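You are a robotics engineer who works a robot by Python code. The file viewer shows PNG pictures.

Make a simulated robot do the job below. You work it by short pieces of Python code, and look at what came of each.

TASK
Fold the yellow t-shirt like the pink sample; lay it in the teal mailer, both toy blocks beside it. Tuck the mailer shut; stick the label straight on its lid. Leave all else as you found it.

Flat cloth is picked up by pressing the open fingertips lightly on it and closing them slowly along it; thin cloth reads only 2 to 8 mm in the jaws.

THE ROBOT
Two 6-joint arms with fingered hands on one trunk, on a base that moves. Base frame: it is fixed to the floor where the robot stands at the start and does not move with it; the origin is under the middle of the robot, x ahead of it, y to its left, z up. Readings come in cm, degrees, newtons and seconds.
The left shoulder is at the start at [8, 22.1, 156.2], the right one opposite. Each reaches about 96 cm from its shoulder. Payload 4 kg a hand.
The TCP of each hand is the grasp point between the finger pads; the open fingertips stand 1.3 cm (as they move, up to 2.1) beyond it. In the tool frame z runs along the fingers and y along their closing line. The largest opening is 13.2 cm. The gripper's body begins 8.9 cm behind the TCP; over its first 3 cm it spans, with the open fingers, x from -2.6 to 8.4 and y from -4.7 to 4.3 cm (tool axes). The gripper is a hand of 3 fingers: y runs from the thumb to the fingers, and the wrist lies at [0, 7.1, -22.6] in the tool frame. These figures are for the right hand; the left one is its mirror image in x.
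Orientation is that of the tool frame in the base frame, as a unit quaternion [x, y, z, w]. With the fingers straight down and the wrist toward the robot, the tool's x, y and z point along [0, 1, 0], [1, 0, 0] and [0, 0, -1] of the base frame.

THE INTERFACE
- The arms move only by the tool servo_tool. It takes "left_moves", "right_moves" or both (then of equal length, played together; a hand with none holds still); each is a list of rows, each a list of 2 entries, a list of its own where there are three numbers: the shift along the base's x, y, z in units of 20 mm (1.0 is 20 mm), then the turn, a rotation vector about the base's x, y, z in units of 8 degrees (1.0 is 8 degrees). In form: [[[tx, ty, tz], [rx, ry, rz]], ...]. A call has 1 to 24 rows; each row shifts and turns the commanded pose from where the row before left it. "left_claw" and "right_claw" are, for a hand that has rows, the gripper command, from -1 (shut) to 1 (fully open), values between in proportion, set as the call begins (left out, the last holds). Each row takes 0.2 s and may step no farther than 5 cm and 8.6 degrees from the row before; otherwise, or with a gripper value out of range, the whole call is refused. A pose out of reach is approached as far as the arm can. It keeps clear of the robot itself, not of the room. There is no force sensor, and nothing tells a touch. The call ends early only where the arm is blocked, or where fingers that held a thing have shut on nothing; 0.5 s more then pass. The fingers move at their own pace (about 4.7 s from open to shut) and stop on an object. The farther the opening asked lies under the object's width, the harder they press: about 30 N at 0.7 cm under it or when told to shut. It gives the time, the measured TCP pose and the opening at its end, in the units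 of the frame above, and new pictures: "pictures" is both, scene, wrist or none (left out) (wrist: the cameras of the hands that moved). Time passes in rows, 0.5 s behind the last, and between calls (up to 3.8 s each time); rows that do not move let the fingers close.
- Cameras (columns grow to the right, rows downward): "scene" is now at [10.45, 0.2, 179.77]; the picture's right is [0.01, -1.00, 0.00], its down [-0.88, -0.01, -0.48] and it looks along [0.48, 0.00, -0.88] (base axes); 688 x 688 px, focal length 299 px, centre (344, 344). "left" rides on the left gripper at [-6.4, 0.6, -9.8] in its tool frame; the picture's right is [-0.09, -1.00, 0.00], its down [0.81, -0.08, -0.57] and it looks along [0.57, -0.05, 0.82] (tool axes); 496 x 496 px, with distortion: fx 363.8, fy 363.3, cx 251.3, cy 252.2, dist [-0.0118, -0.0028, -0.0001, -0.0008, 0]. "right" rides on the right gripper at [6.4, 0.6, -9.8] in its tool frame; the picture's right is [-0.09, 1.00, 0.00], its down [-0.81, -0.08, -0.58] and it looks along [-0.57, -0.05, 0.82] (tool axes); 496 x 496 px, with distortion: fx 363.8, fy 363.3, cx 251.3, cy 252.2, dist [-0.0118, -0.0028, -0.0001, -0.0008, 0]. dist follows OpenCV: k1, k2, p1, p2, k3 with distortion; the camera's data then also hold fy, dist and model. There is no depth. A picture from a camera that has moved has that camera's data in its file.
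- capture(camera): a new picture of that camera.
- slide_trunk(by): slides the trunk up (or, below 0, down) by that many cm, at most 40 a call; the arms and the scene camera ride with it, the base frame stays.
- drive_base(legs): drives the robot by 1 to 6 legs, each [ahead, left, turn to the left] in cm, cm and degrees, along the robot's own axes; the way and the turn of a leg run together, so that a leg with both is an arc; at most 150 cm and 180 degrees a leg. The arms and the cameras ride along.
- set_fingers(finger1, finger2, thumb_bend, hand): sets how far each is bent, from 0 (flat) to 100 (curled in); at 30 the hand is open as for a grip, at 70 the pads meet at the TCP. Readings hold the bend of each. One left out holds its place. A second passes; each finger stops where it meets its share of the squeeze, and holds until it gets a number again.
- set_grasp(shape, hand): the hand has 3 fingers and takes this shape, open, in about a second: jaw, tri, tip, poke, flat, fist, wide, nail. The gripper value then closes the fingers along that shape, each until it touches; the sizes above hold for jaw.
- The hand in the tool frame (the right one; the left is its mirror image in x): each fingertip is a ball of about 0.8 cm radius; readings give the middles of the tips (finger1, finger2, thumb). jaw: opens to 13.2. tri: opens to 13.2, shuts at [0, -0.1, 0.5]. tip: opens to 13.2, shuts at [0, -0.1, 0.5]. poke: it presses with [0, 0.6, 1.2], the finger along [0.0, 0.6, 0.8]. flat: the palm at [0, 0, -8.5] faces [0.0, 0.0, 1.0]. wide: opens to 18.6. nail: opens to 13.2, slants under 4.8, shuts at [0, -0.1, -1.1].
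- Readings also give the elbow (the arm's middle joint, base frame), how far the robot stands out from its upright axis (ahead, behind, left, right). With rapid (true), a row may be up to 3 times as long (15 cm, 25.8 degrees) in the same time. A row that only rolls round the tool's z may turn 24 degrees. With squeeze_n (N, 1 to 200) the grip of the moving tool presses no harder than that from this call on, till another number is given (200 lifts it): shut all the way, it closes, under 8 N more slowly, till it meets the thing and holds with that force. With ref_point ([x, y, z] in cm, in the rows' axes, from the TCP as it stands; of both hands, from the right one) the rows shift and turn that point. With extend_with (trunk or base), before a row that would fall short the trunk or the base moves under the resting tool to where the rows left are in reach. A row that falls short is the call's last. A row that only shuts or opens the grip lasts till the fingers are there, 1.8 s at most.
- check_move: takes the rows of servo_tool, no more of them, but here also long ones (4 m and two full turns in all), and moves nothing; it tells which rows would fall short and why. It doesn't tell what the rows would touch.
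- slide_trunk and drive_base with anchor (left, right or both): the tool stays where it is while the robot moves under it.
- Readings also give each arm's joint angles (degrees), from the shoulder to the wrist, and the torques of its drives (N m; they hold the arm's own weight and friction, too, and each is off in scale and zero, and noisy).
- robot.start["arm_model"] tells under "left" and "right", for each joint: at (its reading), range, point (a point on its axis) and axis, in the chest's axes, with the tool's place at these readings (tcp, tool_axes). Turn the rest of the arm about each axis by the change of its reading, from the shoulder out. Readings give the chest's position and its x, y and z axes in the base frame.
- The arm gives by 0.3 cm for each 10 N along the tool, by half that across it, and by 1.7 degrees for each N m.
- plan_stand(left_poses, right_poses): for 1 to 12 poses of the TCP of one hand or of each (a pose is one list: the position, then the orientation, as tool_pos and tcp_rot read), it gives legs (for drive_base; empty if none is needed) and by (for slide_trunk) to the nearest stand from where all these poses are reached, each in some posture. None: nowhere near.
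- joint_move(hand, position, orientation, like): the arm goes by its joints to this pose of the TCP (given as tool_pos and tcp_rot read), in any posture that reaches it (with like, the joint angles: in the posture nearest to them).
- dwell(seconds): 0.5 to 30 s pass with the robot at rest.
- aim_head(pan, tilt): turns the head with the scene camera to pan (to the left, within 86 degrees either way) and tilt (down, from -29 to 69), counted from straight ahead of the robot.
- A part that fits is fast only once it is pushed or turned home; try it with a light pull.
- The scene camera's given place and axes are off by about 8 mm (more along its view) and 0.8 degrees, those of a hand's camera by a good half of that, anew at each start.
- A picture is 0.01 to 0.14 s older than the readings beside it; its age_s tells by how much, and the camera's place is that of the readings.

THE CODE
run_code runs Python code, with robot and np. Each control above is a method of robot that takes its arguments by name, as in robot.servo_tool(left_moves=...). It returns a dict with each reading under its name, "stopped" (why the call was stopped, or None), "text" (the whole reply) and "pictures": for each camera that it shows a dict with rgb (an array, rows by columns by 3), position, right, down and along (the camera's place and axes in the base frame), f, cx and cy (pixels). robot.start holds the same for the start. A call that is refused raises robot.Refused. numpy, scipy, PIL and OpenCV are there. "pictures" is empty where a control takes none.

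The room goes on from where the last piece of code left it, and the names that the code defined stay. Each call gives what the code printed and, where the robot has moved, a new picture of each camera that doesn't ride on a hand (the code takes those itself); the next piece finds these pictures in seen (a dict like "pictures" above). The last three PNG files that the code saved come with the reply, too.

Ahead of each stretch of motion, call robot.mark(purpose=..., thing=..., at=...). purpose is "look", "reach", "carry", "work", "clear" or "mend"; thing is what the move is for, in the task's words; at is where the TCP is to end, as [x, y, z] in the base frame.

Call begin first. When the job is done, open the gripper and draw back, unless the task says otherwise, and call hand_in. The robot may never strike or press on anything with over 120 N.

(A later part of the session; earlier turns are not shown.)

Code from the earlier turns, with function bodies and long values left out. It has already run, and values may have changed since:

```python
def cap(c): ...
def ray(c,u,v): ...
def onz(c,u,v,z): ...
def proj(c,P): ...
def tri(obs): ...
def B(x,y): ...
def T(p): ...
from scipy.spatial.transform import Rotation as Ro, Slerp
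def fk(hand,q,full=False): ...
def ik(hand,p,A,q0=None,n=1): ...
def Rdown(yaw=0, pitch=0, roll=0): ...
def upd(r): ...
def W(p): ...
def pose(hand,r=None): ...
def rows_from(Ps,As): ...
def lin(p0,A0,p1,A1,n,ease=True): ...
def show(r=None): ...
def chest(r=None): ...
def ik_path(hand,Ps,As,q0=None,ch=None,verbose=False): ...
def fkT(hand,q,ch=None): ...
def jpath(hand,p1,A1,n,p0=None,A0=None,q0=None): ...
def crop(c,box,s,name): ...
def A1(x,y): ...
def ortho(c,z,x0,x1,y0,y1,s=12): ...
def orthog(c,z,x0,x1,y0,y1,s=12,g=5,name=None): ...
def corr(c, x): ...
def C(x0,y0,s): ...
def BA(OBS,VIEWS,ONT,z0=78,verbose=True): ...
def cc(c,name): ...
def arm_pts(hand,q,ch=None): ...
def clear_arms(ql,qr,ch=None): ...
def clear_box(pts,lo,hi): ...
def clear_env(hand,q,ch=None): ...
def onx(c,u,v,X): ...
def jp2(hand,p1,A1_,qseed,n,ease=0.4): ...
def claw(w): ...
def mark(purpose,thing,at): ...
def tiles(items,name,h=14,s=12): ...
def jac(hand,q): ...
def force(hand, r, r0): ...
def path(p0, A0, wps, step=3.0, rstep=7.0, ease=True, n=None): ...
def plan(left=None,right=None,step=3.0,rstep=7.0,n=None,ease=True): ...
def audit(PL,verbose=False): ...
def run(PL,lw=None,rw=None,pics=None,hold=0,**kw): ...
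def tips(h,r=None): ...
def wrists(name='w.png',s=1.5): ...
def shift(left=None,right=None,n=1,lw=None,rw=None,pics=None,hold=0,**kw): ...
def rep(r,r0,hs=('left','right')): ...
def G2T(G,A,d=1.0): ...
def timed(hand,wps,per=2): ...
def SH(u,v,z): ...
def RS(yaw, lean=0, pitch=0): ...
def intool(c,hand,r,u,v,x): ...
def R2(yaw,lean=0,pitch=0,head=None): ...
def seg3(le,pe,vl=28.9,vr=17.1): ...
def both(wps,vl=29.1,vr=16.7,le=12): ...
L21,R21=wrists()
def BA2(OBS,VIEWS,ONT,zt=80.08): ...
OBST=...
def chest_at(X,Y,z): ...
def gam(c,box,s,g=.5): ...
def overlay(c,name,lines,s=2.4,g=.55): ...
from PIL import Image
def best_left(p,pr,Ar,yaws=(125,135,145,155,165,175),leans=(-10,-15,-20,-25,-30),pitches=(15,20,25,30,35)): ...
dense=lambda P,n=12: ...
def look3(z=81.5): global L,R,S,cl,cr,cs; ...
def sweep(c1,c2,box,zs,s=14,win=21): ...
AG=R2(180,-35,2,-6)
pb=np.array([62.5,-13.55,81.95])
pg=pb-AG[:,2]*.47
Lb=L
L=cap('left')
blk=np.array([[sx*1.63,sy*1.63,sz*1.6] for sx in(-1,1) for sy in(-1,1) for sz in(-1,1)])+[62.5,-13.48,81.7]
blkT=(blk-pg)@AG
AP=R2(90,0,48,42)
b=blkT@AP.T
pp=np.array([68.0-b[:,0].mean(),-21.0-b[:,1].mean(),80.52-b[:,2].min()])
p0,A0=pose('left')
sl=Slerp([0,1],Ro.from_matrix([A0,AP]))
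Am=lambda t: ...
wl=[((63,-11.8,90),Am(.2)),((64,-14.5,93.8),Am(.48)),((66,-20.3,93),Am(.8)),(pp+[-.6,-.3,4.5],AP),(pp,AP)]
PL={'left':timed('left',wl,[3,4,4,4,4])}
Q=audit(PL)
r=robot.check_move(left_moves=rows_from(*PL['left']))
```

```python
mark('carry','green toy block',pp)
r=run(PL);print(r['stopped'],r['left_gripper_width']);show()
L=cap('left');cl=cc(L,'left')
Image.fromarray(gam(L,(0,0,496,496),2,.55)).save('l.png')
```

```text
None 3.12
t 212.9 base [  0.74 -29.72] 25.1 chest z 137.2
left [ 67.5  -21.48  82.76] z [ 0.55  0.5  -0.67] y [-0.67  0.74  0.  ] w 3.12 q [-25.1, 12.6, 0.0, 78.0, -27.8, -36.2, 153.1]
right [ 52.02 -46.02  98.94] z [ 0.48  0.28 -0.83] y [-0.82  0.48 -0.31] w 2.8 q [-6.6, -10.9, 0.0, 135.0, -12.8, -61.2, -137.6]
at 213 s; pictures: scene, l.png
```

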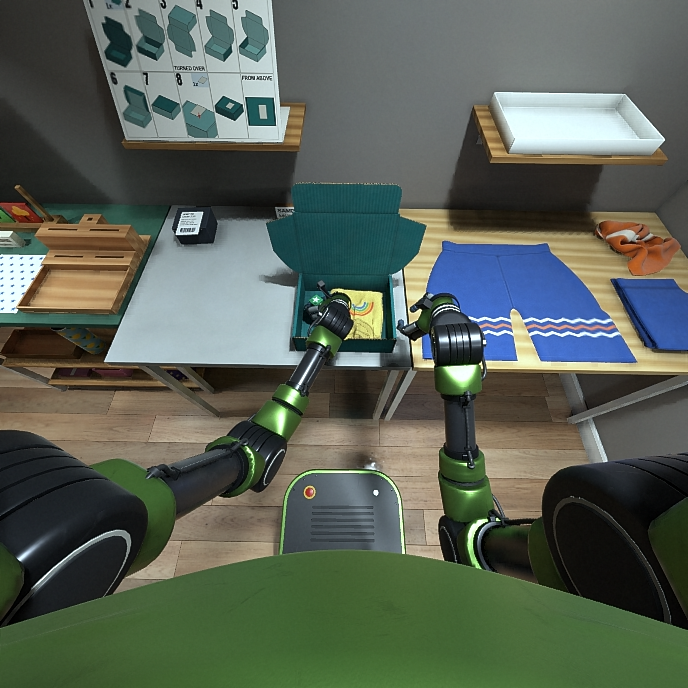

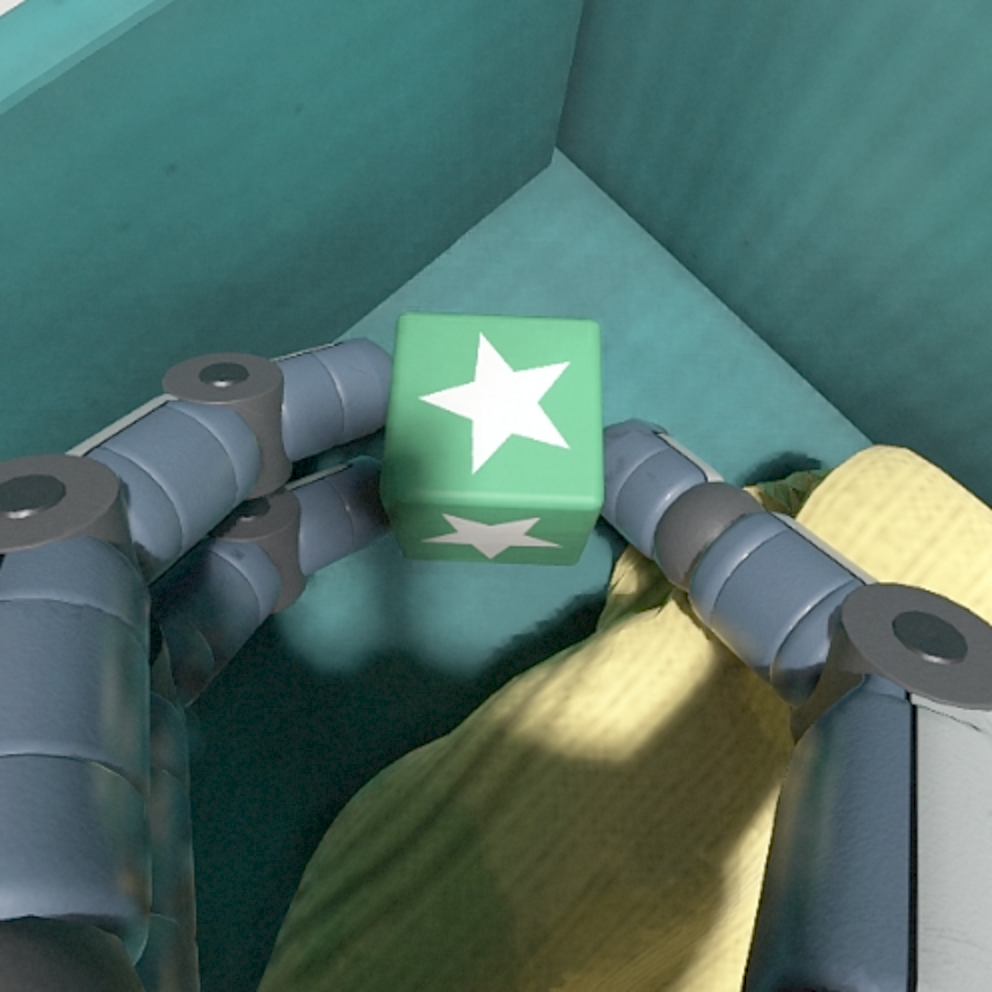

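```python
Image.fromarray(np.hstack([orthog(cc(globals()[n],'scene'),83.3,93,106,-13,0,40,g=1) for n in ('S19','S21','S22')])).save('a.png')
Image.fromarray(np.hstack([gam(L21,(320,110,400,170),8,.8),gam(globals()['R21'],(370,105,450,165),8,.8)])).save('b.png')
for j in robot.start['arm_model']['left']['joints'] if 'joints' in robot.start['arm_model']['left'] else [robot.start['arm_model']['left']]: print(j)
```

```text
{'at': [39.47, 11.47, 0.0, 71.8, -26.47, -113.7, -43.56], 'range': [[-107.0, 107.0], [-66.0, 124.0], [0.0, 0.0], [2.0, 147.0], [-164.0, 164.0], [-115.0, 115.0], [-172.0, 172.0]], 'point': [[7.59, 21.96, 10.41], [7.61, 21.97, 0.05], [9.36, 23.4, -10.97], [16.33, 29.1, -35.92], [24.38, 35.73, -40.95], [42.22, 50.41, -43.62], [37.74, 50.42, -49.0]], 'axis': [[-0.0025, -0.0007, 1.0], [0.6357, -0.7719, 0.001], [0.0, 0.0, 0.0], [0.6357, -0.7719, 0.001], [-0.7669, -0.6314, 0.115], [0.5298, -0.7239, -0.4419], [0.6399, -0.0007, 0.7684]], 'slides': [False, False, False, False, False, False, False], 'tcp': [35.23, 50.44, -66.21], 'tool_axes': [[-0.0004, 1.0, 0.0013], [1.0, 0.0004, 0.0037], [0.0037, 0.0013, -1.0]]}
at 213 s; pictures: a.png, b.png
```

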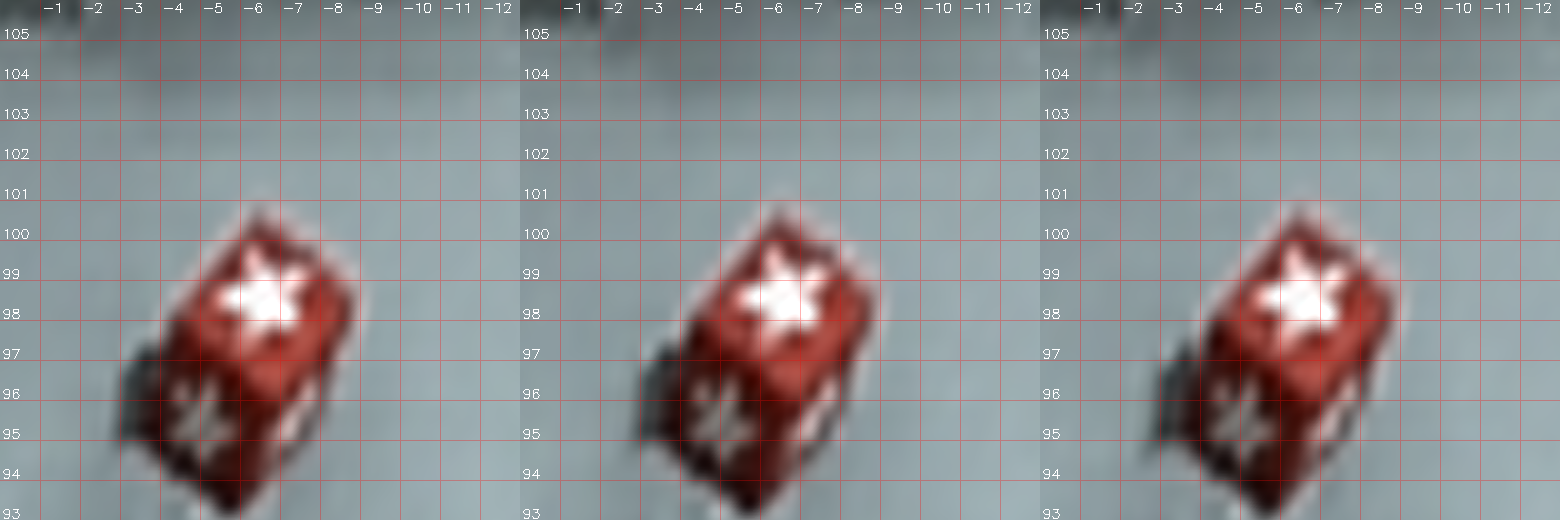

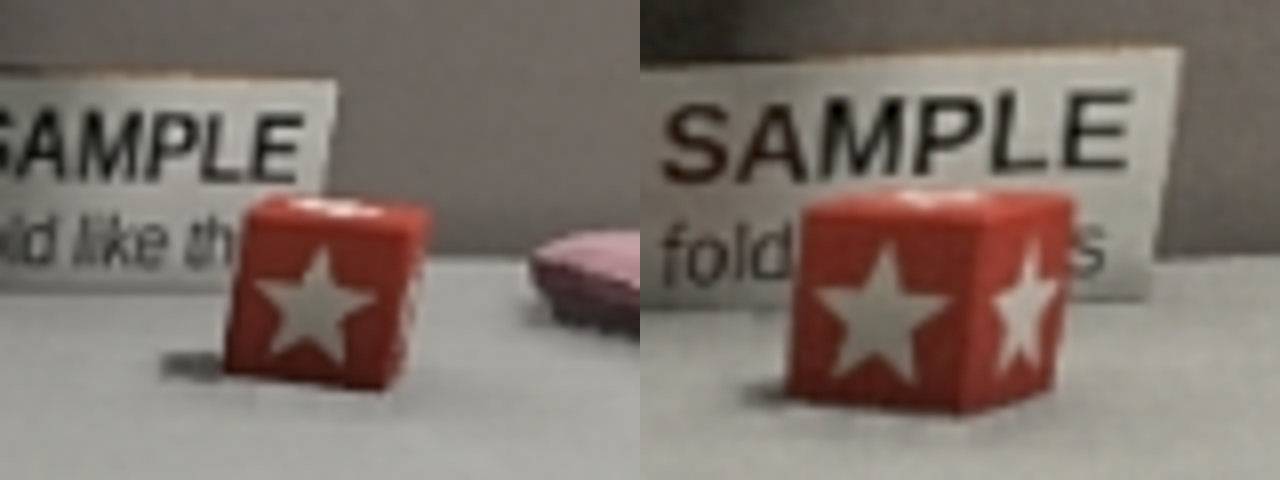

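```python
HX,HZ=74.5,88.4
def lidp(th,s,y,w=0):
    t=np.radians(th);return np.array([HX-s*np.cos(t)-w*np.sin(t),y,HZ+s*np.sin(t)-w*np.cos(t)])
YC={'left':-17.05,'right':-43.3}
def wingpose(h,th,ph,s=17.5,w=5.3,diag=45,off=0,flip=False):
    t=np.radians(th);f=np.radians(ph);sg=1 if h=='left' else -1
    u=np.array([-np.cos(t),0,np.sin(t)]);n=np.array([-np.sin(t),0,-np.cos(t)]);o=np.array([0,sg,0.])
    d=o*np.cos(f)+n*np.sin(f);m=o*np.sin(f)-n*np.cos(f)   # along the wing; outer normal
    P=np.array([HX,YC[h],HZ])+u*s+d*w
    f2=f+np.radians(off);d2=o*np.cos(f2)+n*np.sin(f2);m2=o*np.sin(f2)-n*np.cos(f2)
    g=np.radians(diag);z=-(d2*np.cos(g)+u*np.sin(g));y=-m2 if flip else m2
    return P-z*.45,np.c_[np.cross(y,z),y,z]
def tryik(h,p,A,ch,seeds):
    best=None
    for s in seeds:
        q,e=ik_path(h,[np.array(p,float)],[A],q0=s,ch=ch)
        if best is None or e[0]<best[1]-1e-3:best=(q[0],e[0])
    return best
sL=[[10,30,0,60,40,-80,30],[0,10,0,100,10,-40,100],[10,30,0,60,30,-100,-20]]
for Xb,Yb in ((16,-29.7),(20,-29.7),(22,-29.7),(22,-25)):
  for zc in (125,131,137):
    ch=chest_at(Xb,Yb,zc);o=[]
    for hd,pt in ((-40,48),(-30,50),(-30,60)):
        A=R2(90,0,pt,hd);q,e=tryik('left',np.array([98.4,-6.6,82.4])-A[:,2]*.45,A,ch,sL[:1]);o.append((round(float(e),1),int(q[3]),int(q[5])))
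    q,e=tryik('left',(61.5,-21.4,82.7),R2(90,0,40,42),ch,sL[1:2])
    print(Xb,Yb,zc,o,'place',q.round(),round(e,1))
for Xb in (12,16,21):
  for zc in (137,147,156):
    ch=chest_at(Xb,-29.7,zc);o=[]
    for th,ph,off in ((90,0,0),(90,0,20),(90,50,0),(88,100,0),(40,95,0)):
        q,e=tryik('left',*wingpose('left',th,ph,off=off),ch,sL);o.append((round(float(e),1),q[[0,1,3,4,5,6]].round().astype(int).tolist()))
    print(Xb,zc,o)
```

```text
16 -29.7 125 [(1.4, 12, -91), (0.0, 33, -88), (0.0, 34, -86)] place [-39. -11.   0. 128. -24. -69. 154.] 0.0
16 -29.7 131 [(3.4, 12, -86), (1.1, 12, -80), (1.3, 12, -79)] place [-39. -14.   0. 120. -26. -59. 159.] 0.0
16 -29.7 137 [(5.8, 12, -81), (3.7, 12, -75), (4.0, 12, -74)] place [-39. -14.   0. 111. -30. -50. 165.] 0.0
20 -29.7 125 [(0.0, 38, -100), (0.0, 54, -94), (0.0, 53, -91)] place [-44. -16.   0. 133. -28. -70. 159.] 0.0
20 -29.7 131 [(0.6, 12, -90), (0.0, 39, -88), (0.0, 37, -86)] place [-44. -18.   0. 124. -31. -61. 165.] 0.0
20 -29.7 137 [(3.0, 12, -85), (0.9, 12, -78), (1.3, 12, -78)] place [-44. -19.   0. 115. -35. -52. 172.] 0.0
22 -29.7 125 [(0.0, 48, -103), (0.0, 61, -96), (0.0, 60, -92)] place [-47. -18.   0. 134. -31. -71. 162.] 0.0
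22 -29.7 131 [(0.0, 31, -96), (0.0, 49, -91), (0.0, 47, -88)] place [-47. -21.   0. 126. -33. -62. 169.] 0.0
22 -29.7 137 [(1.6, 12, -86), (0.0, 26, -83), (0.0, 12, -80)] place [-46. -21.   0. 117. -34. -53. 172.] 0.8
22 -25 125 [(0.0, 53, -101), (0.0, 64, -93), (0.0, 65, -89)] place [-54. -12.   0. 130. -35. -76. 167.] 0.0
22 -25 131 [(0.0, 39, -95), (0.0, 53, -88), (0.0, 52, -85)] place [-53. -15.   0. 122. -36. -67. 172.] 0.4
22 -25 137 [(0.8, 12, -84), (0.0, 35, -81), (0.0, 30, -79)] place [-50. -16.   0. 114. -34. -58. 172.] 2.3
12 137 [(12.2, [10, 72, 2, 31, -115, -24]), (13.2, [10, 25, 90, 69, -115, 37]), (2.3, [12, 16, 113, 69, -115, 63]), (0.0, [-11, 2, 133, 24, -81, 102]), (0.0, [-15, -33, 112, 128, -28, -39])]
12 147 [(5.9, [11, 66, 2, 28, -115, -28]), (9.9, [11, 27, 72, 57, -115, 17]), (0.0, [13, 12, 103, 63, -114, 48]), (0.0, [-11, -6, 123, 27, -64, 93]), (0.0, [-15, -27, 90, 145, -39, -59])]
12 156 [(0.0, [11, 61, 2, 26, -114, -29]), (4.0, [14, 49, 21, 41, -115, -11]), (0.0, [13, 9, 91, 59, -107, 35]), (0.0, [-11, -9, 111, 32, -50, 84]), (0.0, [-15, -17, 64, 153, -52, -70])]
16 137 [(15.1, [10, 70, 2, 30, -115, -27]), (14.1, [11, 18, 101, 71, -115, 41]), (3.0, [13, 11, 121, 70, -115, 65]), (0.0, [-12, -4, 140, 23, -81, 103]), (0.0, [-20, -39, 114, 141, -26, -52])]
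16 147 [(8.7, [11, 64, 2, 27, -115, -30]), (11.0, [11, 17, 87, 59, -115, 22]), (0.2, [15, 6, 110, 64, -115, 49]), (0.0, [-12, -13, 129, 26, -63, 94]), (0.0, [-20, -32, 93, 154, -39, -67])]
16 156 [(2.8, [12, 59, 2, 25, -115, -32]), (6.9, [13, 24, 63, 49, -115, 4]), (0.0, [15, 3, 98, 59, -108, 35]), (0.0, [-12, -16, 116, 31, -49, 85]), (0.0, [-20, -22, 67, 160, -53, -76])]
21 137 [(22.3, [7, 11, 106, 68, -115, 28]), (14.9, [11, 10, 112, 73, -115, 45]), (3.9, [14, 3, 129, 71, -115, 66]), (0.0, [-15, -11, 147, 21, -80, 104]), (0.0, [-34, -45, 116, -5, 25, 95])]
21 147 [(12.3, [12, 61, 2, 26, -115, -34]), (12.1, [11, 8, 99, 60, -115, 25]), (1.1, [16, -2, 119, 65, -115, 49]), (0.0, [-15, -21, 135, 24, -60, 96]), (0.0, [-35, -37, 94, -3, 39, 93])]
21 156 [(6.3, [13, 56, 2, 24, -115, -35]), (8.4, [13, 11, 82, 51, -115, 9]), (0.0, [17, -4, 107, 59, -111, 35]), (0.0, [-15, -23, 122, 29, -46, 87]), (0.0, [-35, -27, 69, -2, 53, 91])]
at 213 s; pictures: none, as the robot has not moved
```

```python
p0,A0=pose('left');pr,Ar=pose('right')
AE=R2(90,0,50,-33)
sl=Slerp([0,1],Ro.from_matrix([A0,AE]));Am=lambda t:sl(t).as_matrix()
wl=[(p0+[0,0,.1],A0),(p0+[-1.6,-.6,5],A0),((64.5,-20,93.5),Am(.12)),((63,-10,96),Am(.6)),((65,-1.5,95),AE)]
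sr=Slerp([0,1],Ro.from_matrix([Ar,R2(70,18,25,0)]));Amr=lambda t:sr(t).as_matrix()
wr=[(pr+[0,-1.5,.4],Amr(.08)),((51,-57,102),Amr(.5)),((51,-68,104),Amr(1))]
PL={'left':timed('left',wl,[3,3,3,5,5]),'right':timed('right',wr,[3,8,8])}
Q=audit(PL)
r=robot.check_move(left_moves=rows_from(*PL['left']),right_moves=rows_from(*PL['right']));print(r['text'][:200])
ch=chest_at(23,-25,137.2)
for h in ('left','right'): print(h,clear_env(h,Q[h][-1],ch),[min(clear_env(h,Q[h][-1],chest_at(.74+22.3*t,-29.7+4.7*t,137.2)).values()) for t in (.25,.5,.75)])
for hd in (-30,-35,-40):
    A=R2(90,0,48,hd);q,e=tryik('left',np.array([98.4,-6.6,82.4])-A[:,2]*.45,A,ch,sL[:1]);print(hd,q.round(),e,clear_env('left',q,ch))
```

```text
left n 19 ikerr 0.0 qend [  25.   21.    0.   85.   64. -111.   35.] maxdq 14.0 env {'lid': 5.7, 'wingL': 8.3, 'wingLlow': 7.7, 'wingR': 16.0, 'wallL': 2.6, 'wallR': 11.6, 'wallF': 2.7, 'wallB': 4.7, 'shelf': 30.9}
right n 19 ikerr 2.35 qend [  26.   13.    0.  125.  -14. -115. -102.] maxdq 4.0 env {'lid': 20.3, 'wingL': 34.6, 'wingLlow': 34.8, 'wingR': 20.1, 'wallL': 29.3, 'wallR': 9.0, 'wallF': 9.0, 'wallB': 22.7, 'shelf': 51.1}
arms 10.9
right hand would fall short: row 18, 19 (row 18: joint 5 at its end (1 is at the shoulder); short by 1.2 cm and 4.0 degrees; the last pose is in reach with the trunk moved by 5.0 cm; with extend_with 
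left {'lid': 19.3, 'wingL': 12.6, 'wingLlow': 15.1, 'wingR': 44.6, 'wallL': 20.1, 'wallR': 44.4, 'wallF': 20.1, 'wallB': 20.4, 'shelf': 9.5} [8.1, 8.6, 9.6]
right {'lid': 16.7, 'wingL': 41.6, 'wingLlow': 43.1, 'wingR': 9.0, 'wallL': 34.1, 'wallR': 13.0, 'wallF': 13.0, 'wallB': 22.2, 'shelf': 48.0} [21.5, 16.5, 12.1]
-30 [ 11.  36.   0.  41.  60. -83.  19.] 2.6388388920056667e-14 {'lid': 17.2, 'wingL': 10.1, 'wingLlow': 14.1, 'wingR': 38.8, 'wallL': 16.4, 'wallR': 38.6, 'wallF': 21.9, 'wallB': 16.4, 'shelf': 10.2}
-35 [ 12.  41.   0.  31.  59. -86.  12.] 9.607791198392772e-11 {'lid': 17.6, 'wingL': 10.4, 'wingLlow': 14.8, 'wingR': 39.1, 'wallL': 17.2, 'wallR': 38.9, 'wallF': 24.5, 'wallB': 17.2, 'shelf': 9.6}
-40 [ 12.  51.   0.  12.  58. -85.   2.] 0.24707710681840422 {'lid': 17.7, 'wingL': 10.8, 'wingLlow': 15.4, 'wingR': 39.4, 'wallL': 17.8, 'wallR': 39.2, 'wallF': 29.9, 'wallB': 17.8, 'shelf': 9.1}
at 213 s; pictures: scene
```

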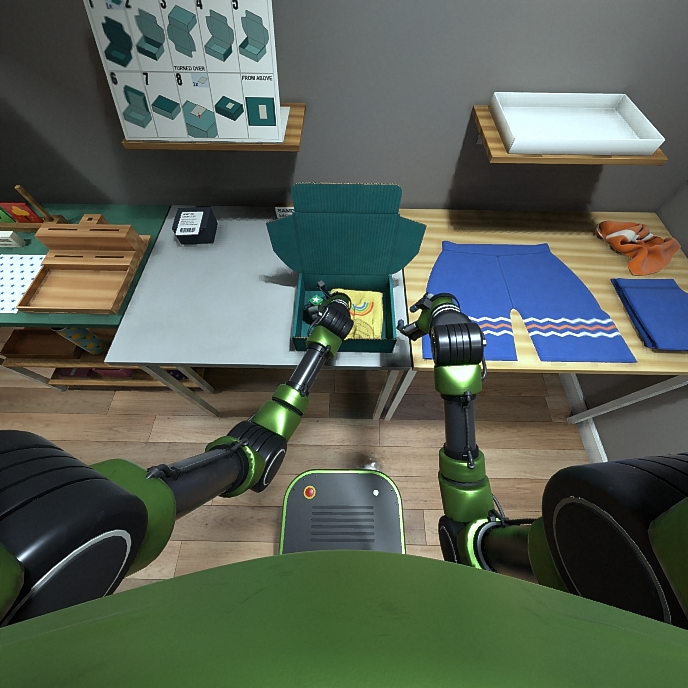

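```python
AE=R2(90,0,50,-22)
sl=Slerp([0,1],Ro.from_matrix([A0,AE]));Am=lambda t:sl(t).as_matrix()
wl=[(p0+[0,0,.1],A0),(p0+[-1.6,-.6,5],A0),((64.5,-20,93.5),Am(.12)),((63.5,-10,96),Am(.6)),((65,-1.5,95),AE)]
sr=Slerp([0,1],Ro.from_matrix([Ar,R2(90,14,28,0)]));Amr=lambda t:sr(t).as_matrix()
wr=[(pr+[0,-1.5,.4],Amr(.08)),((51,-57,102),Amr(.5)),((51,-68,103),Amr(1))]
PL={'left':timed('left',wl,[3,3,3,5,4]),'right':timed('right',wr,[3,8,7])}
Q=audit(PL)
r=robot.check_move(left_moves=rows_from(*PL['left']),right_moves=rows_from(*PL['right']));print(r['text'][:100])
if r['text'].startswith('every row'):
    mark('clear','green toy block',(65,-1.5,95))
    r=run(PL,lw=4.6);print(r['stopped']);show()
    S=cap('scene');cs=cc(S,'scene')
    Image.fromarray(gam(S,(280,255,420,370),8,.6)).save('s.png')
```

```text
left n 18 ikerr 0.0 qend [  24.   16.    0.   93.   63. -102.   43.] maxdq 13.0 env {'lid': 5.7, 'wingL': 8.2, 'wingLlow': 7.7, 'wingR': 16.0, 'wallL': 2.6, 'wallR': 11.6, 'wallF': 2.7, 'wallB': 4.7, 'shelf': 31.3}
right n 18 ikerr 0.0 qend [  24.    9.    0.  130.  -13. -103. -115.] maxdq 3.0 env {'lid': 20.3, 'wingL': 34.6, 'wingLlow': 34.8, 'wingR': 20.1, 'wallL': 29.3, 'wallR': 9.0, 'wallF': 9.0, 'wallB': 22.7, 'shelf': 51.1}
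arms 10.9
every row is in reach
left fingertips at the last pose, as now bent (base frame): [[60.3, 29.1, 95.6
None
t 217.1 base [  0.74 -29.72] 25.1 chest z 137.2
left [64.96 -1.44 95.01] z [ 0.71 -0.28 -0.65] y [ 0.37  0.93 -0.  ] w 4.64 q [24.3, 15.2, 0.0, 93.9, 62.7, -102.3, 43.6]
right [ 50.91 -67.99 103.07] z [ 0.46  0.24 -0.85] y [-0.11  0.97  0.22] w 2.8 q [25.1, 8.2, 0.0, 130.8, -12.7, -102.9, -115.2]
at 217 s; pictures: scene, s.png
```

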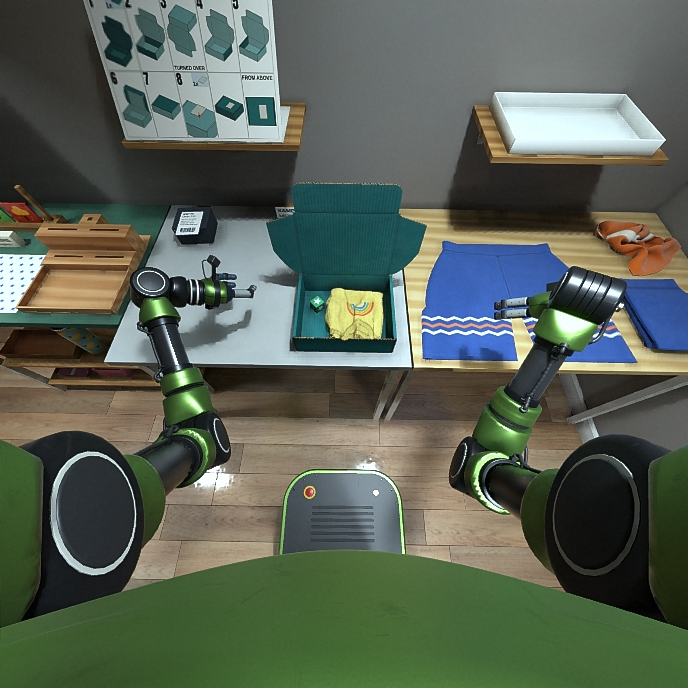

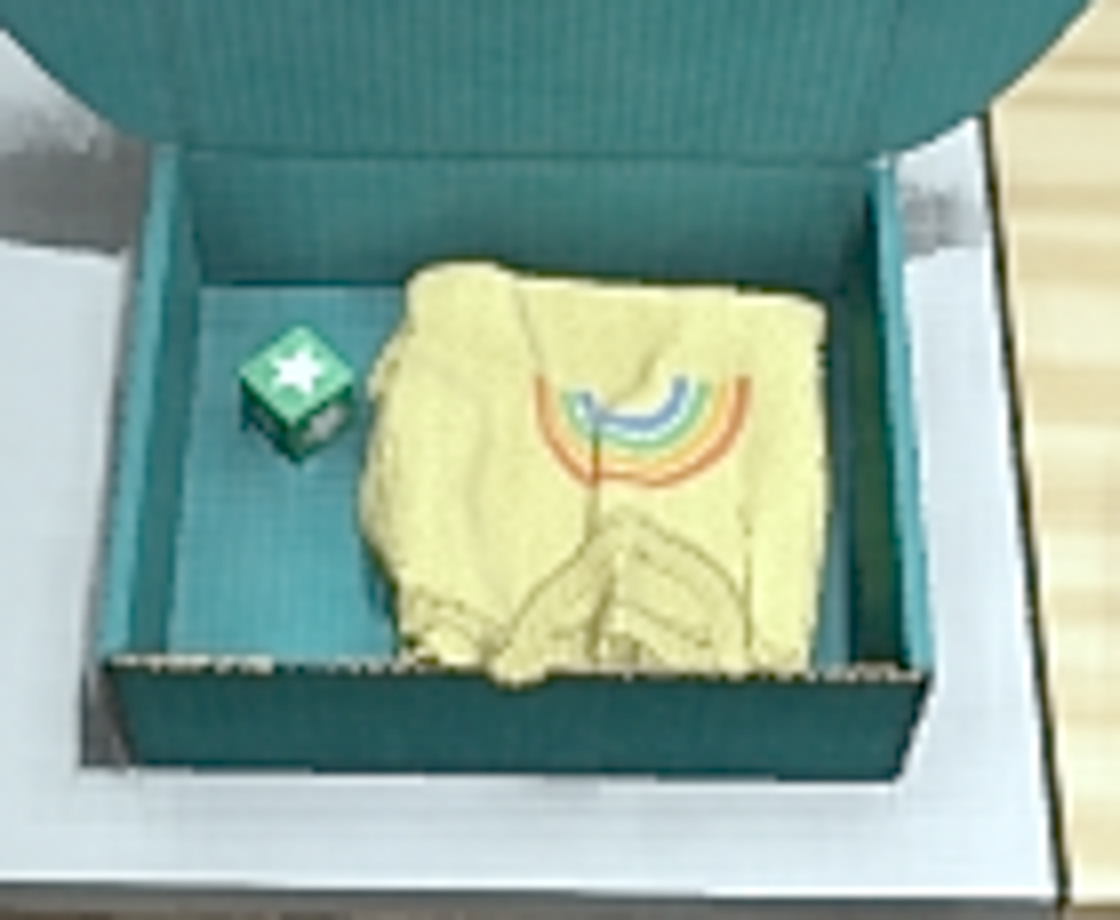

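```python
print([T(onz(cs,u,v,0)) for u,v in ((377,418),(384,418),(217,416))])
print([T(onz(cs,u,v,z)) for (u,v) in ((340,470),(300,474),(285,490),(398,485),(404,520)) for z in (25,)])
Image.fromarray(gam(S,(180,350,440,520),5,.7)).save('s.png')
```

```text
[array([ 52.06, -47.89,   0.  ]), array([ 52.08, -51.65,   0.  ]), array([52.58, 38.17,  0.  ])]
[array([ 23.78, -28.65,  25.  ]), array([ 22.14, -12.02,  25.  ]), array([16.12, -6.38, 25.  ]), array([ 18.24, -52.48,  25.  ]), array([  5.88, -53.84,  25.  ])]
at 217 s; pictures: s.png
```

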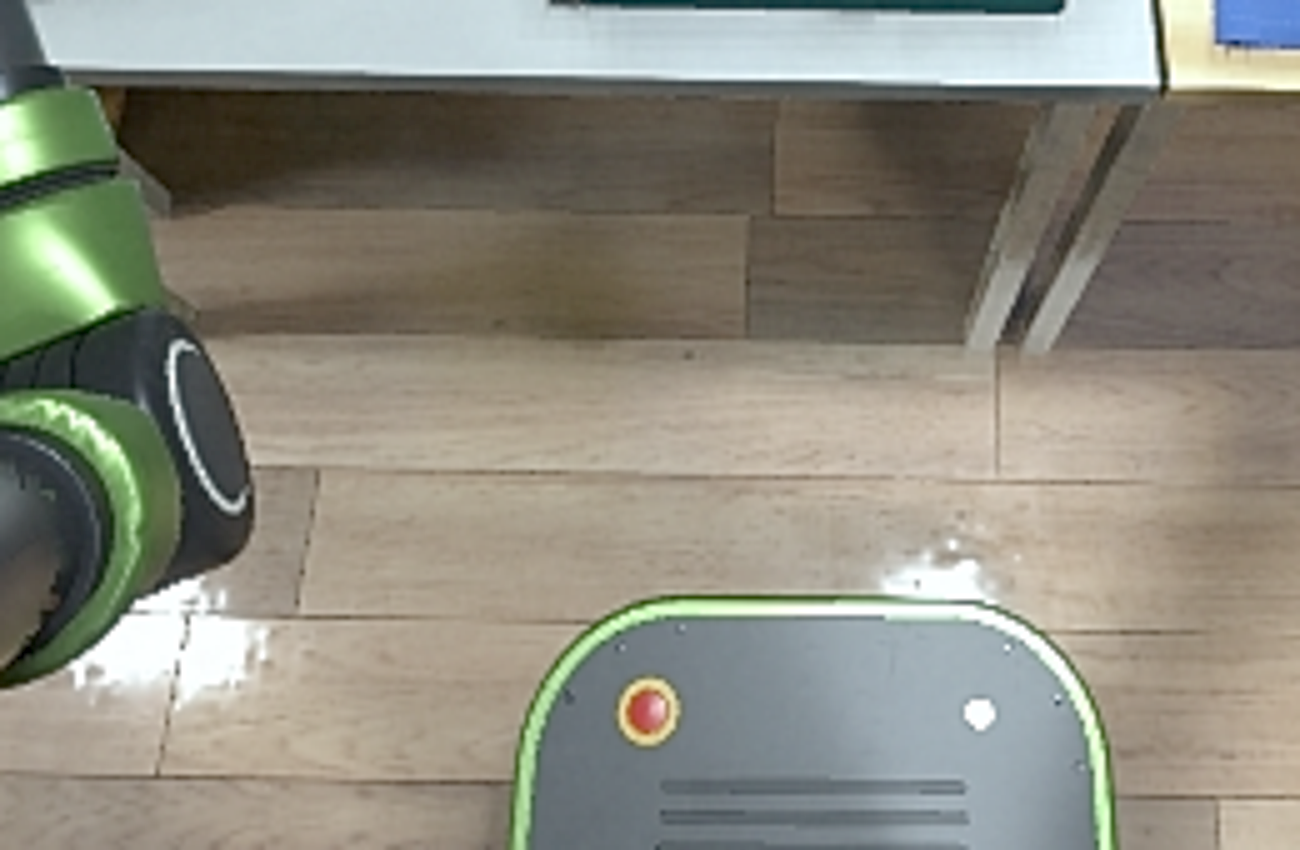

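```python
mark('reach','red toy block',(98.1,-6.4,82.3))
r=upd(robot.drive_base(legs=[[22.0,5.0,0]]));print(r['stopped']);show()
L=cap('left');cl=cc(L,'left');S=cap('scene');cs=cc(S,'scene');L47,S47=L,S
Image.fromarray(gam(L,(0,0,496,496),2.4,.7)).save('l.png')
Image.fromarray(gam(S,(120,160,340,330),6,.7)).save('s.png')
```

```text
None
t 219.8 base [ 22.1  -24.96] 25.4 chest z 137.2
left [86.84  3.49 95.04] z [ 0.71 -0.28 -0.65] y [ 0.37  0.93 -0.  ] w 4.64 q [24.3, 15.2, 0.0, 94.0, 62.6, -102.2, 43.8]
right [ 72.84 -63.02 103.06] z [ 0.46  0.24 -0.86] y [-0.11  0.97  0.21] w 2.8 q [24.9, 8.3, 0.0, 130.6, -13.0, -103.0, -115.3]
at 220 s; pictures: scene, l.png, s.png
```

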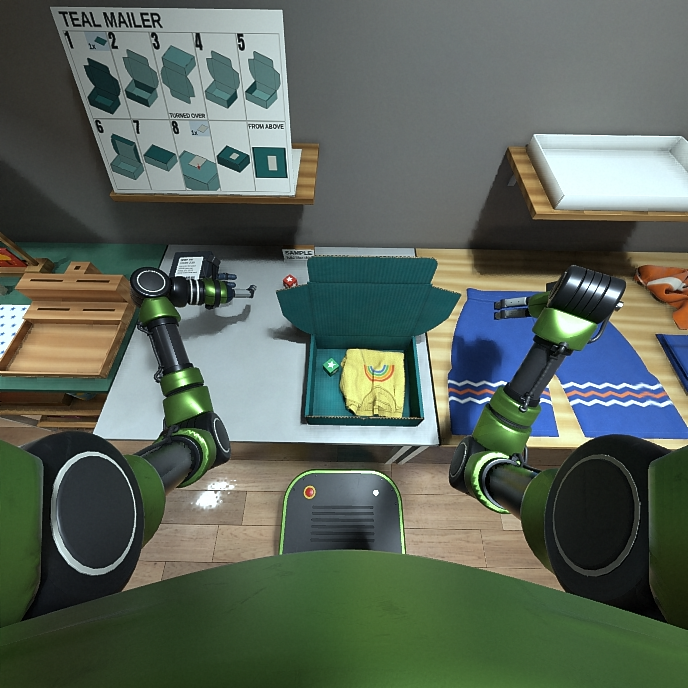

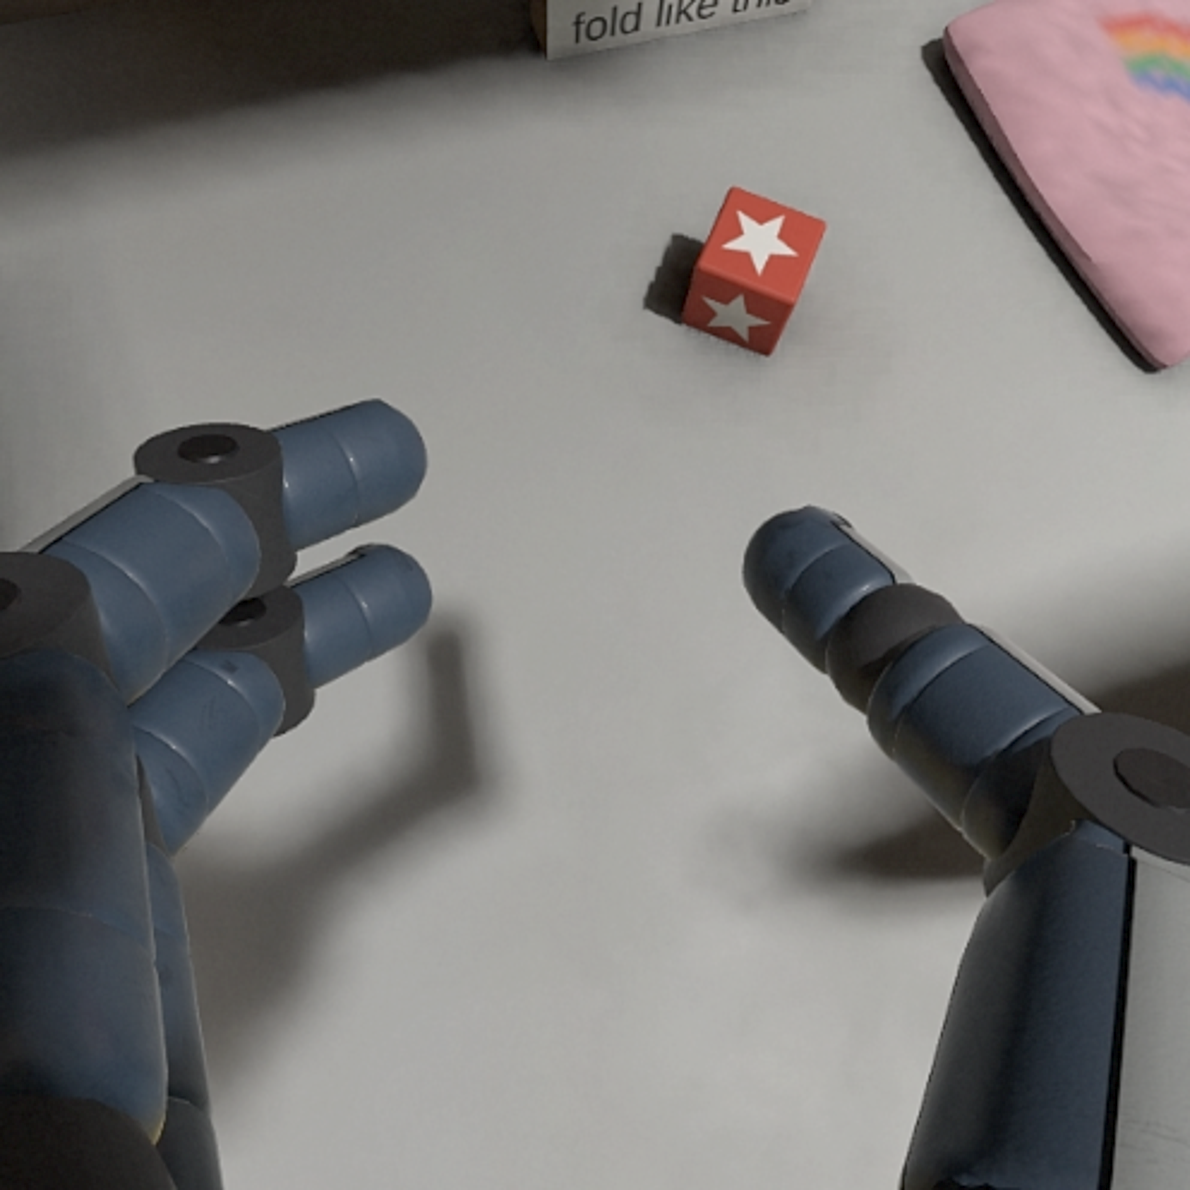

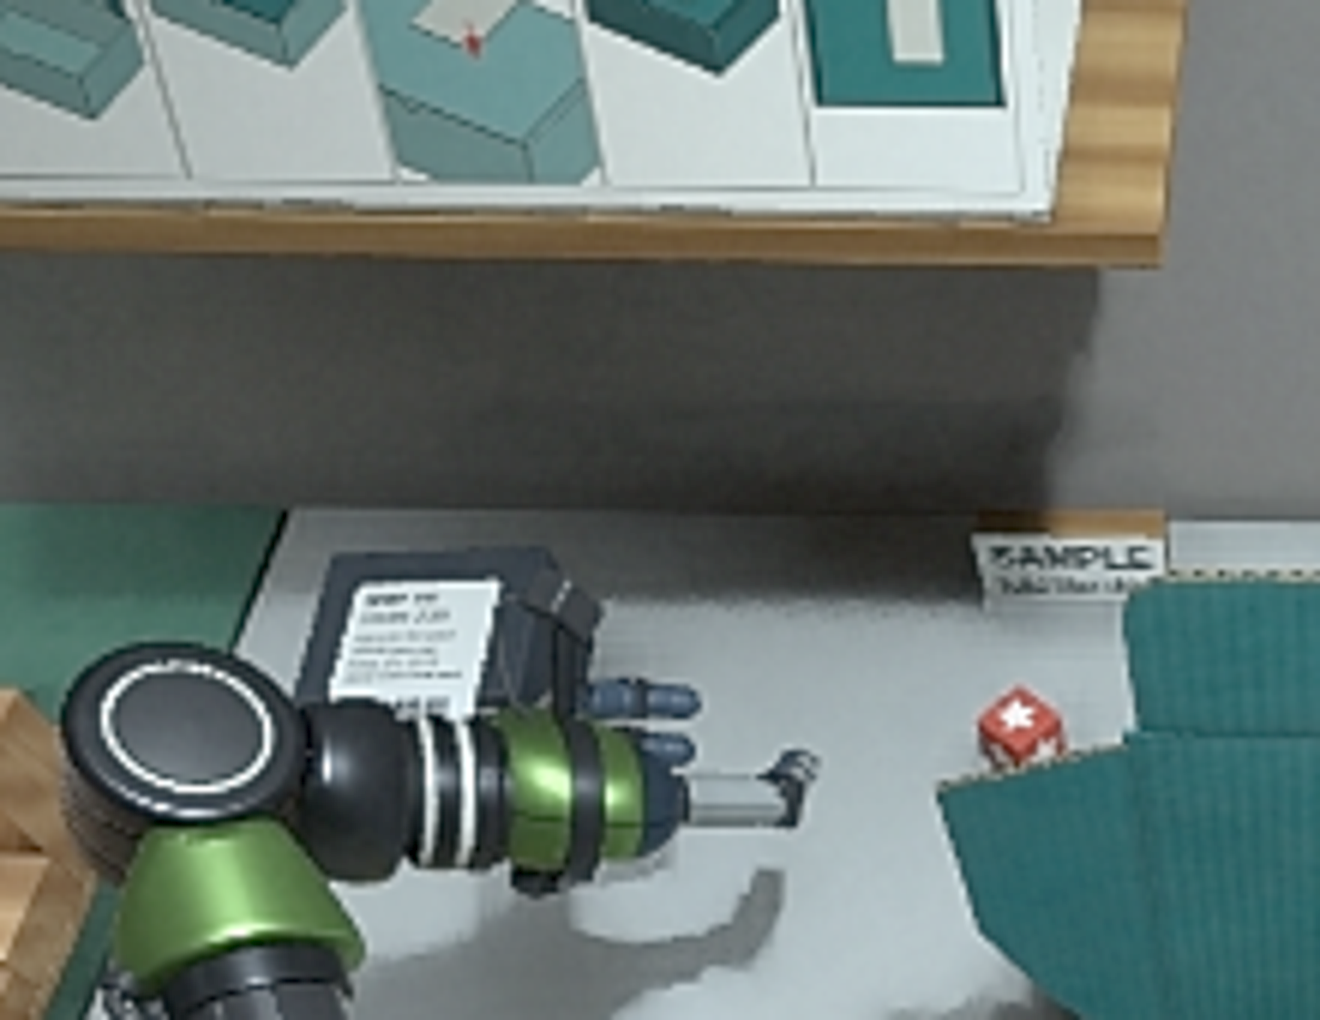

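```python
f=C(0,0,2.4)
P=np.array([T(onz(cl,*f(*uv),83.3)) for uv in ((733,185),(828,220),(795,304),(694,268))]);print(P,P.mean(0))
print([round(float(np.degrees(np.arctan2(*(P[i]-P[j])[[1,0]]))),1) for i,j in ((1,2),(0,3),(0,1),(3,2))])
print([T(onz(cl,*f(*uv),80.1)) for uv in ((681,323),(771,357))])
rb=P.mean(0)
for hd,pt in ((-32,44),(-35,44),(-38,44),(-35,48)):
    A=R2(90,0,pt,hd);q,e=ik_path('left',[np.array([rb[0],rb[1],82.0])-A[:,2]*.47],[A],q0=sL[0]);print(hd,pt,q.round(),e,clear_env('left',q[0]))
```

```text
[[101.14  -6.61  83.3 ]
 [ 99.09  -9.18  83.3 ]
 [ 96.47  -6.97  83.3 ]
 [ 98.53  -4.31  83.3 ]] [98.81 -6.77 83.3 ]
[-40.1, -41.4, 51.3, 52.2]
[array([98.59, -4.43, 80.1 ]), array([96.47, -7.04, 80.1 ])]
-32 44 [[ 10.  43.   0.  30.  57. -83.  18.]] [0.] {'lid': 16.8, 'wingL': 9.5, 'wingLlow': 14.9, 'wingR': 39.0, 'wallL': 17.1, 'wallR': 38.7, 'wallF': 24.8, 'wallB': 17.1, 'shelf': 8.7}
-35 44 [[ 11.  48.   0.  20.  57. -83.  12.]] [0.] {'lid': 16.8, 'wingL': 9.8, 'wingLlow': 15.3, 'wingR': 39.2, 'wallL': 17.5, 'wallR': 38.9, 'wallF': 27.6, 'wallB': 17.5, 'shelf': 8.4}
-38 44 [[ 11.  52.   0.  12.  56. -83.   7.]] [0.45] {'lid': 16.9, 'wingL': 10.1, 'wingLlow': 15.3, 'wingR': 39.1, 'wallL': 17.6, 'wallR': 38.9, 'wallF': 30.0, 'wallB': 17.6, 'shelf': 8.1}
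-35 48 [[ 11.  46.   0.  21.  60. -82.   8.]] [0.] {'lid': 17.4, 'wingL': 10.3, 'wingLlow': 15.1, 'wingR': 39.2, 'wallL': 17.3, 'wallR': 39.0, 'wallF': 27.1, 'wallB': 17.3, 'shelf': 9.8}
at 220 s; pictures: none, as the robot has not moved
```

```python
AG=R2(90,0,44,-33.5)
pg=np.array([rb[0],rb[1],82.0])-AG[:,2]*.47
wl=[(pg-AG[:,2]*5+[0,0,1.2],R2(90,0,45,-32)),(pg,AG)]
PL={'left':timed('left',wl,[4,5])};Q=audit(PL)
r=robot.check_move(left_moves=rows_from(*PL['left']));print(r['text'][:100])
if r['text'].startswith('every row'):
    mark('reach','red toy block',pg)
    r=run(PL,lw=5.0);print(r['stopped'],r['left_gripper_width']);print(tips('left'))
    La=cap('left')
    Image.fromarray(gam(La,(0,0,496,496),2,.7)).save('l.png')
```

```text
left n 9 ikerr 0.0 qend [ 11.  45.   0.  26.  57. -83.  15.] maxdq 9.0 env {'lid': 16.8, 'wingL': 9.6, 'wingLlow': 13.1, 'wingR': 38.9, 'wallL': 17.1, 'wallR': 38.8, 'wallF': 18.7, 'wallB': 17.1, 'shelf': 6.8}
arms 31.2
every row is in reach
left fingertips at the last pose, as now bent (base frame): [[93.4, 39.4, 82.8
None 4.96
[[101.34  -4.53  82.75]
 [ 99.84  -3.6   81.04]
 [ 96.9   -9.51  81.99]]
at 223 s; pictures: scene, l.png
```

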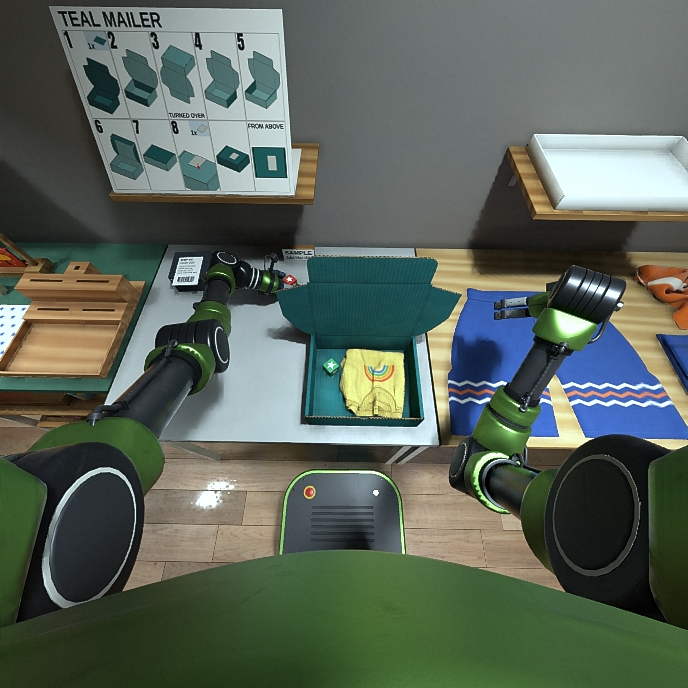

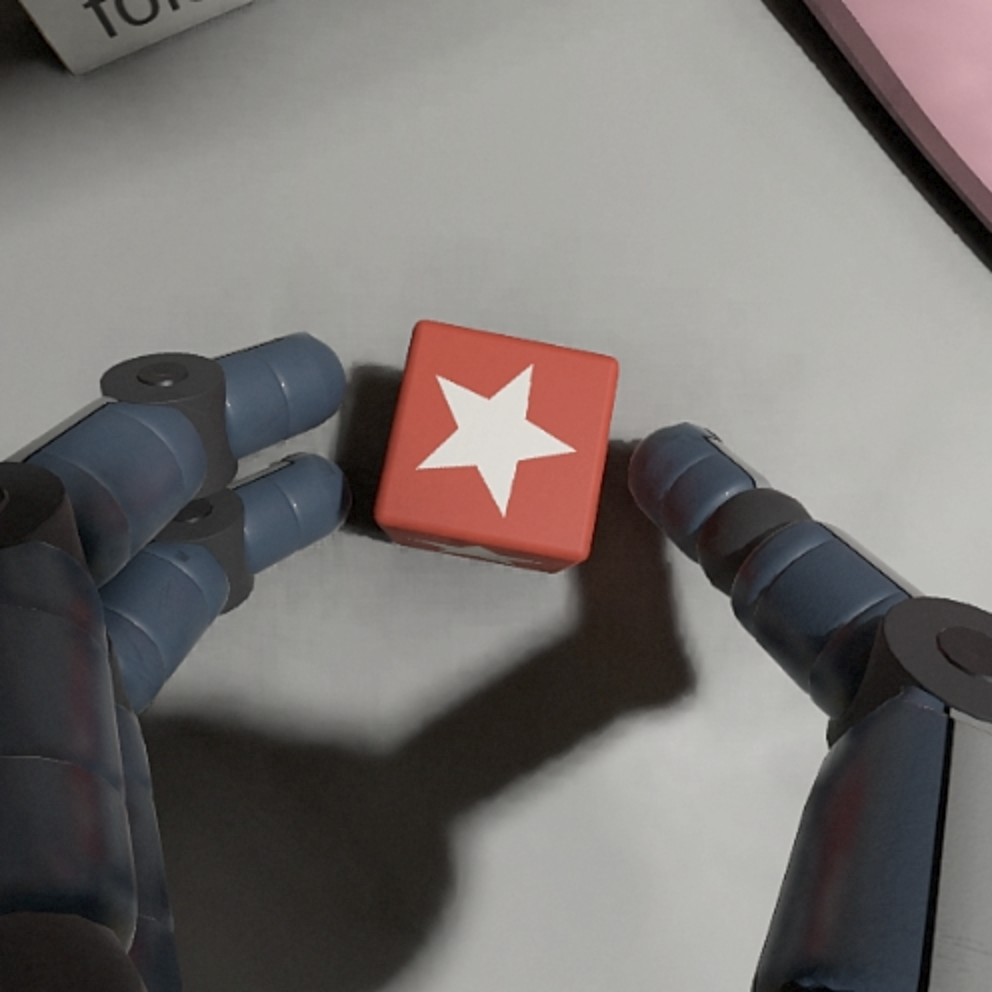

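```python
r=shift(left=(0,0,0),n=1,lw=0,hold=3,squeeze_n=4);print(r['stopped'],r['left_gripper_width'],r['left_bend'],r['left_fingertips'])
Lb=cap('left')
if 3.0<r['left_gripper_width']<3.6:
    mark('carry','red toy block',(61.2,-21.3,82.6))
    r=shift(left=(-1.2,0.6,2.4),n=3);print(r['stopped'],r['left_gripper_width'],r['left_bend'],r['left_fingertips'])
L=cap('left');cl=cc(L,'left')
Image.fromarray(np.hstack([gam(Lb,(100,100,400,330),3,.7),gam(L,(100,100,400,330),3,.7)])).save('l.png')
```

```text
None 3.0 [62.0, 61.0, 60.0] [[-1.12, 2.26, 0.48], [1.16, 2.33, 0.48], [-0.01, -2.54, 0.32]]
at 225 s; pictures: scene, l.png
```

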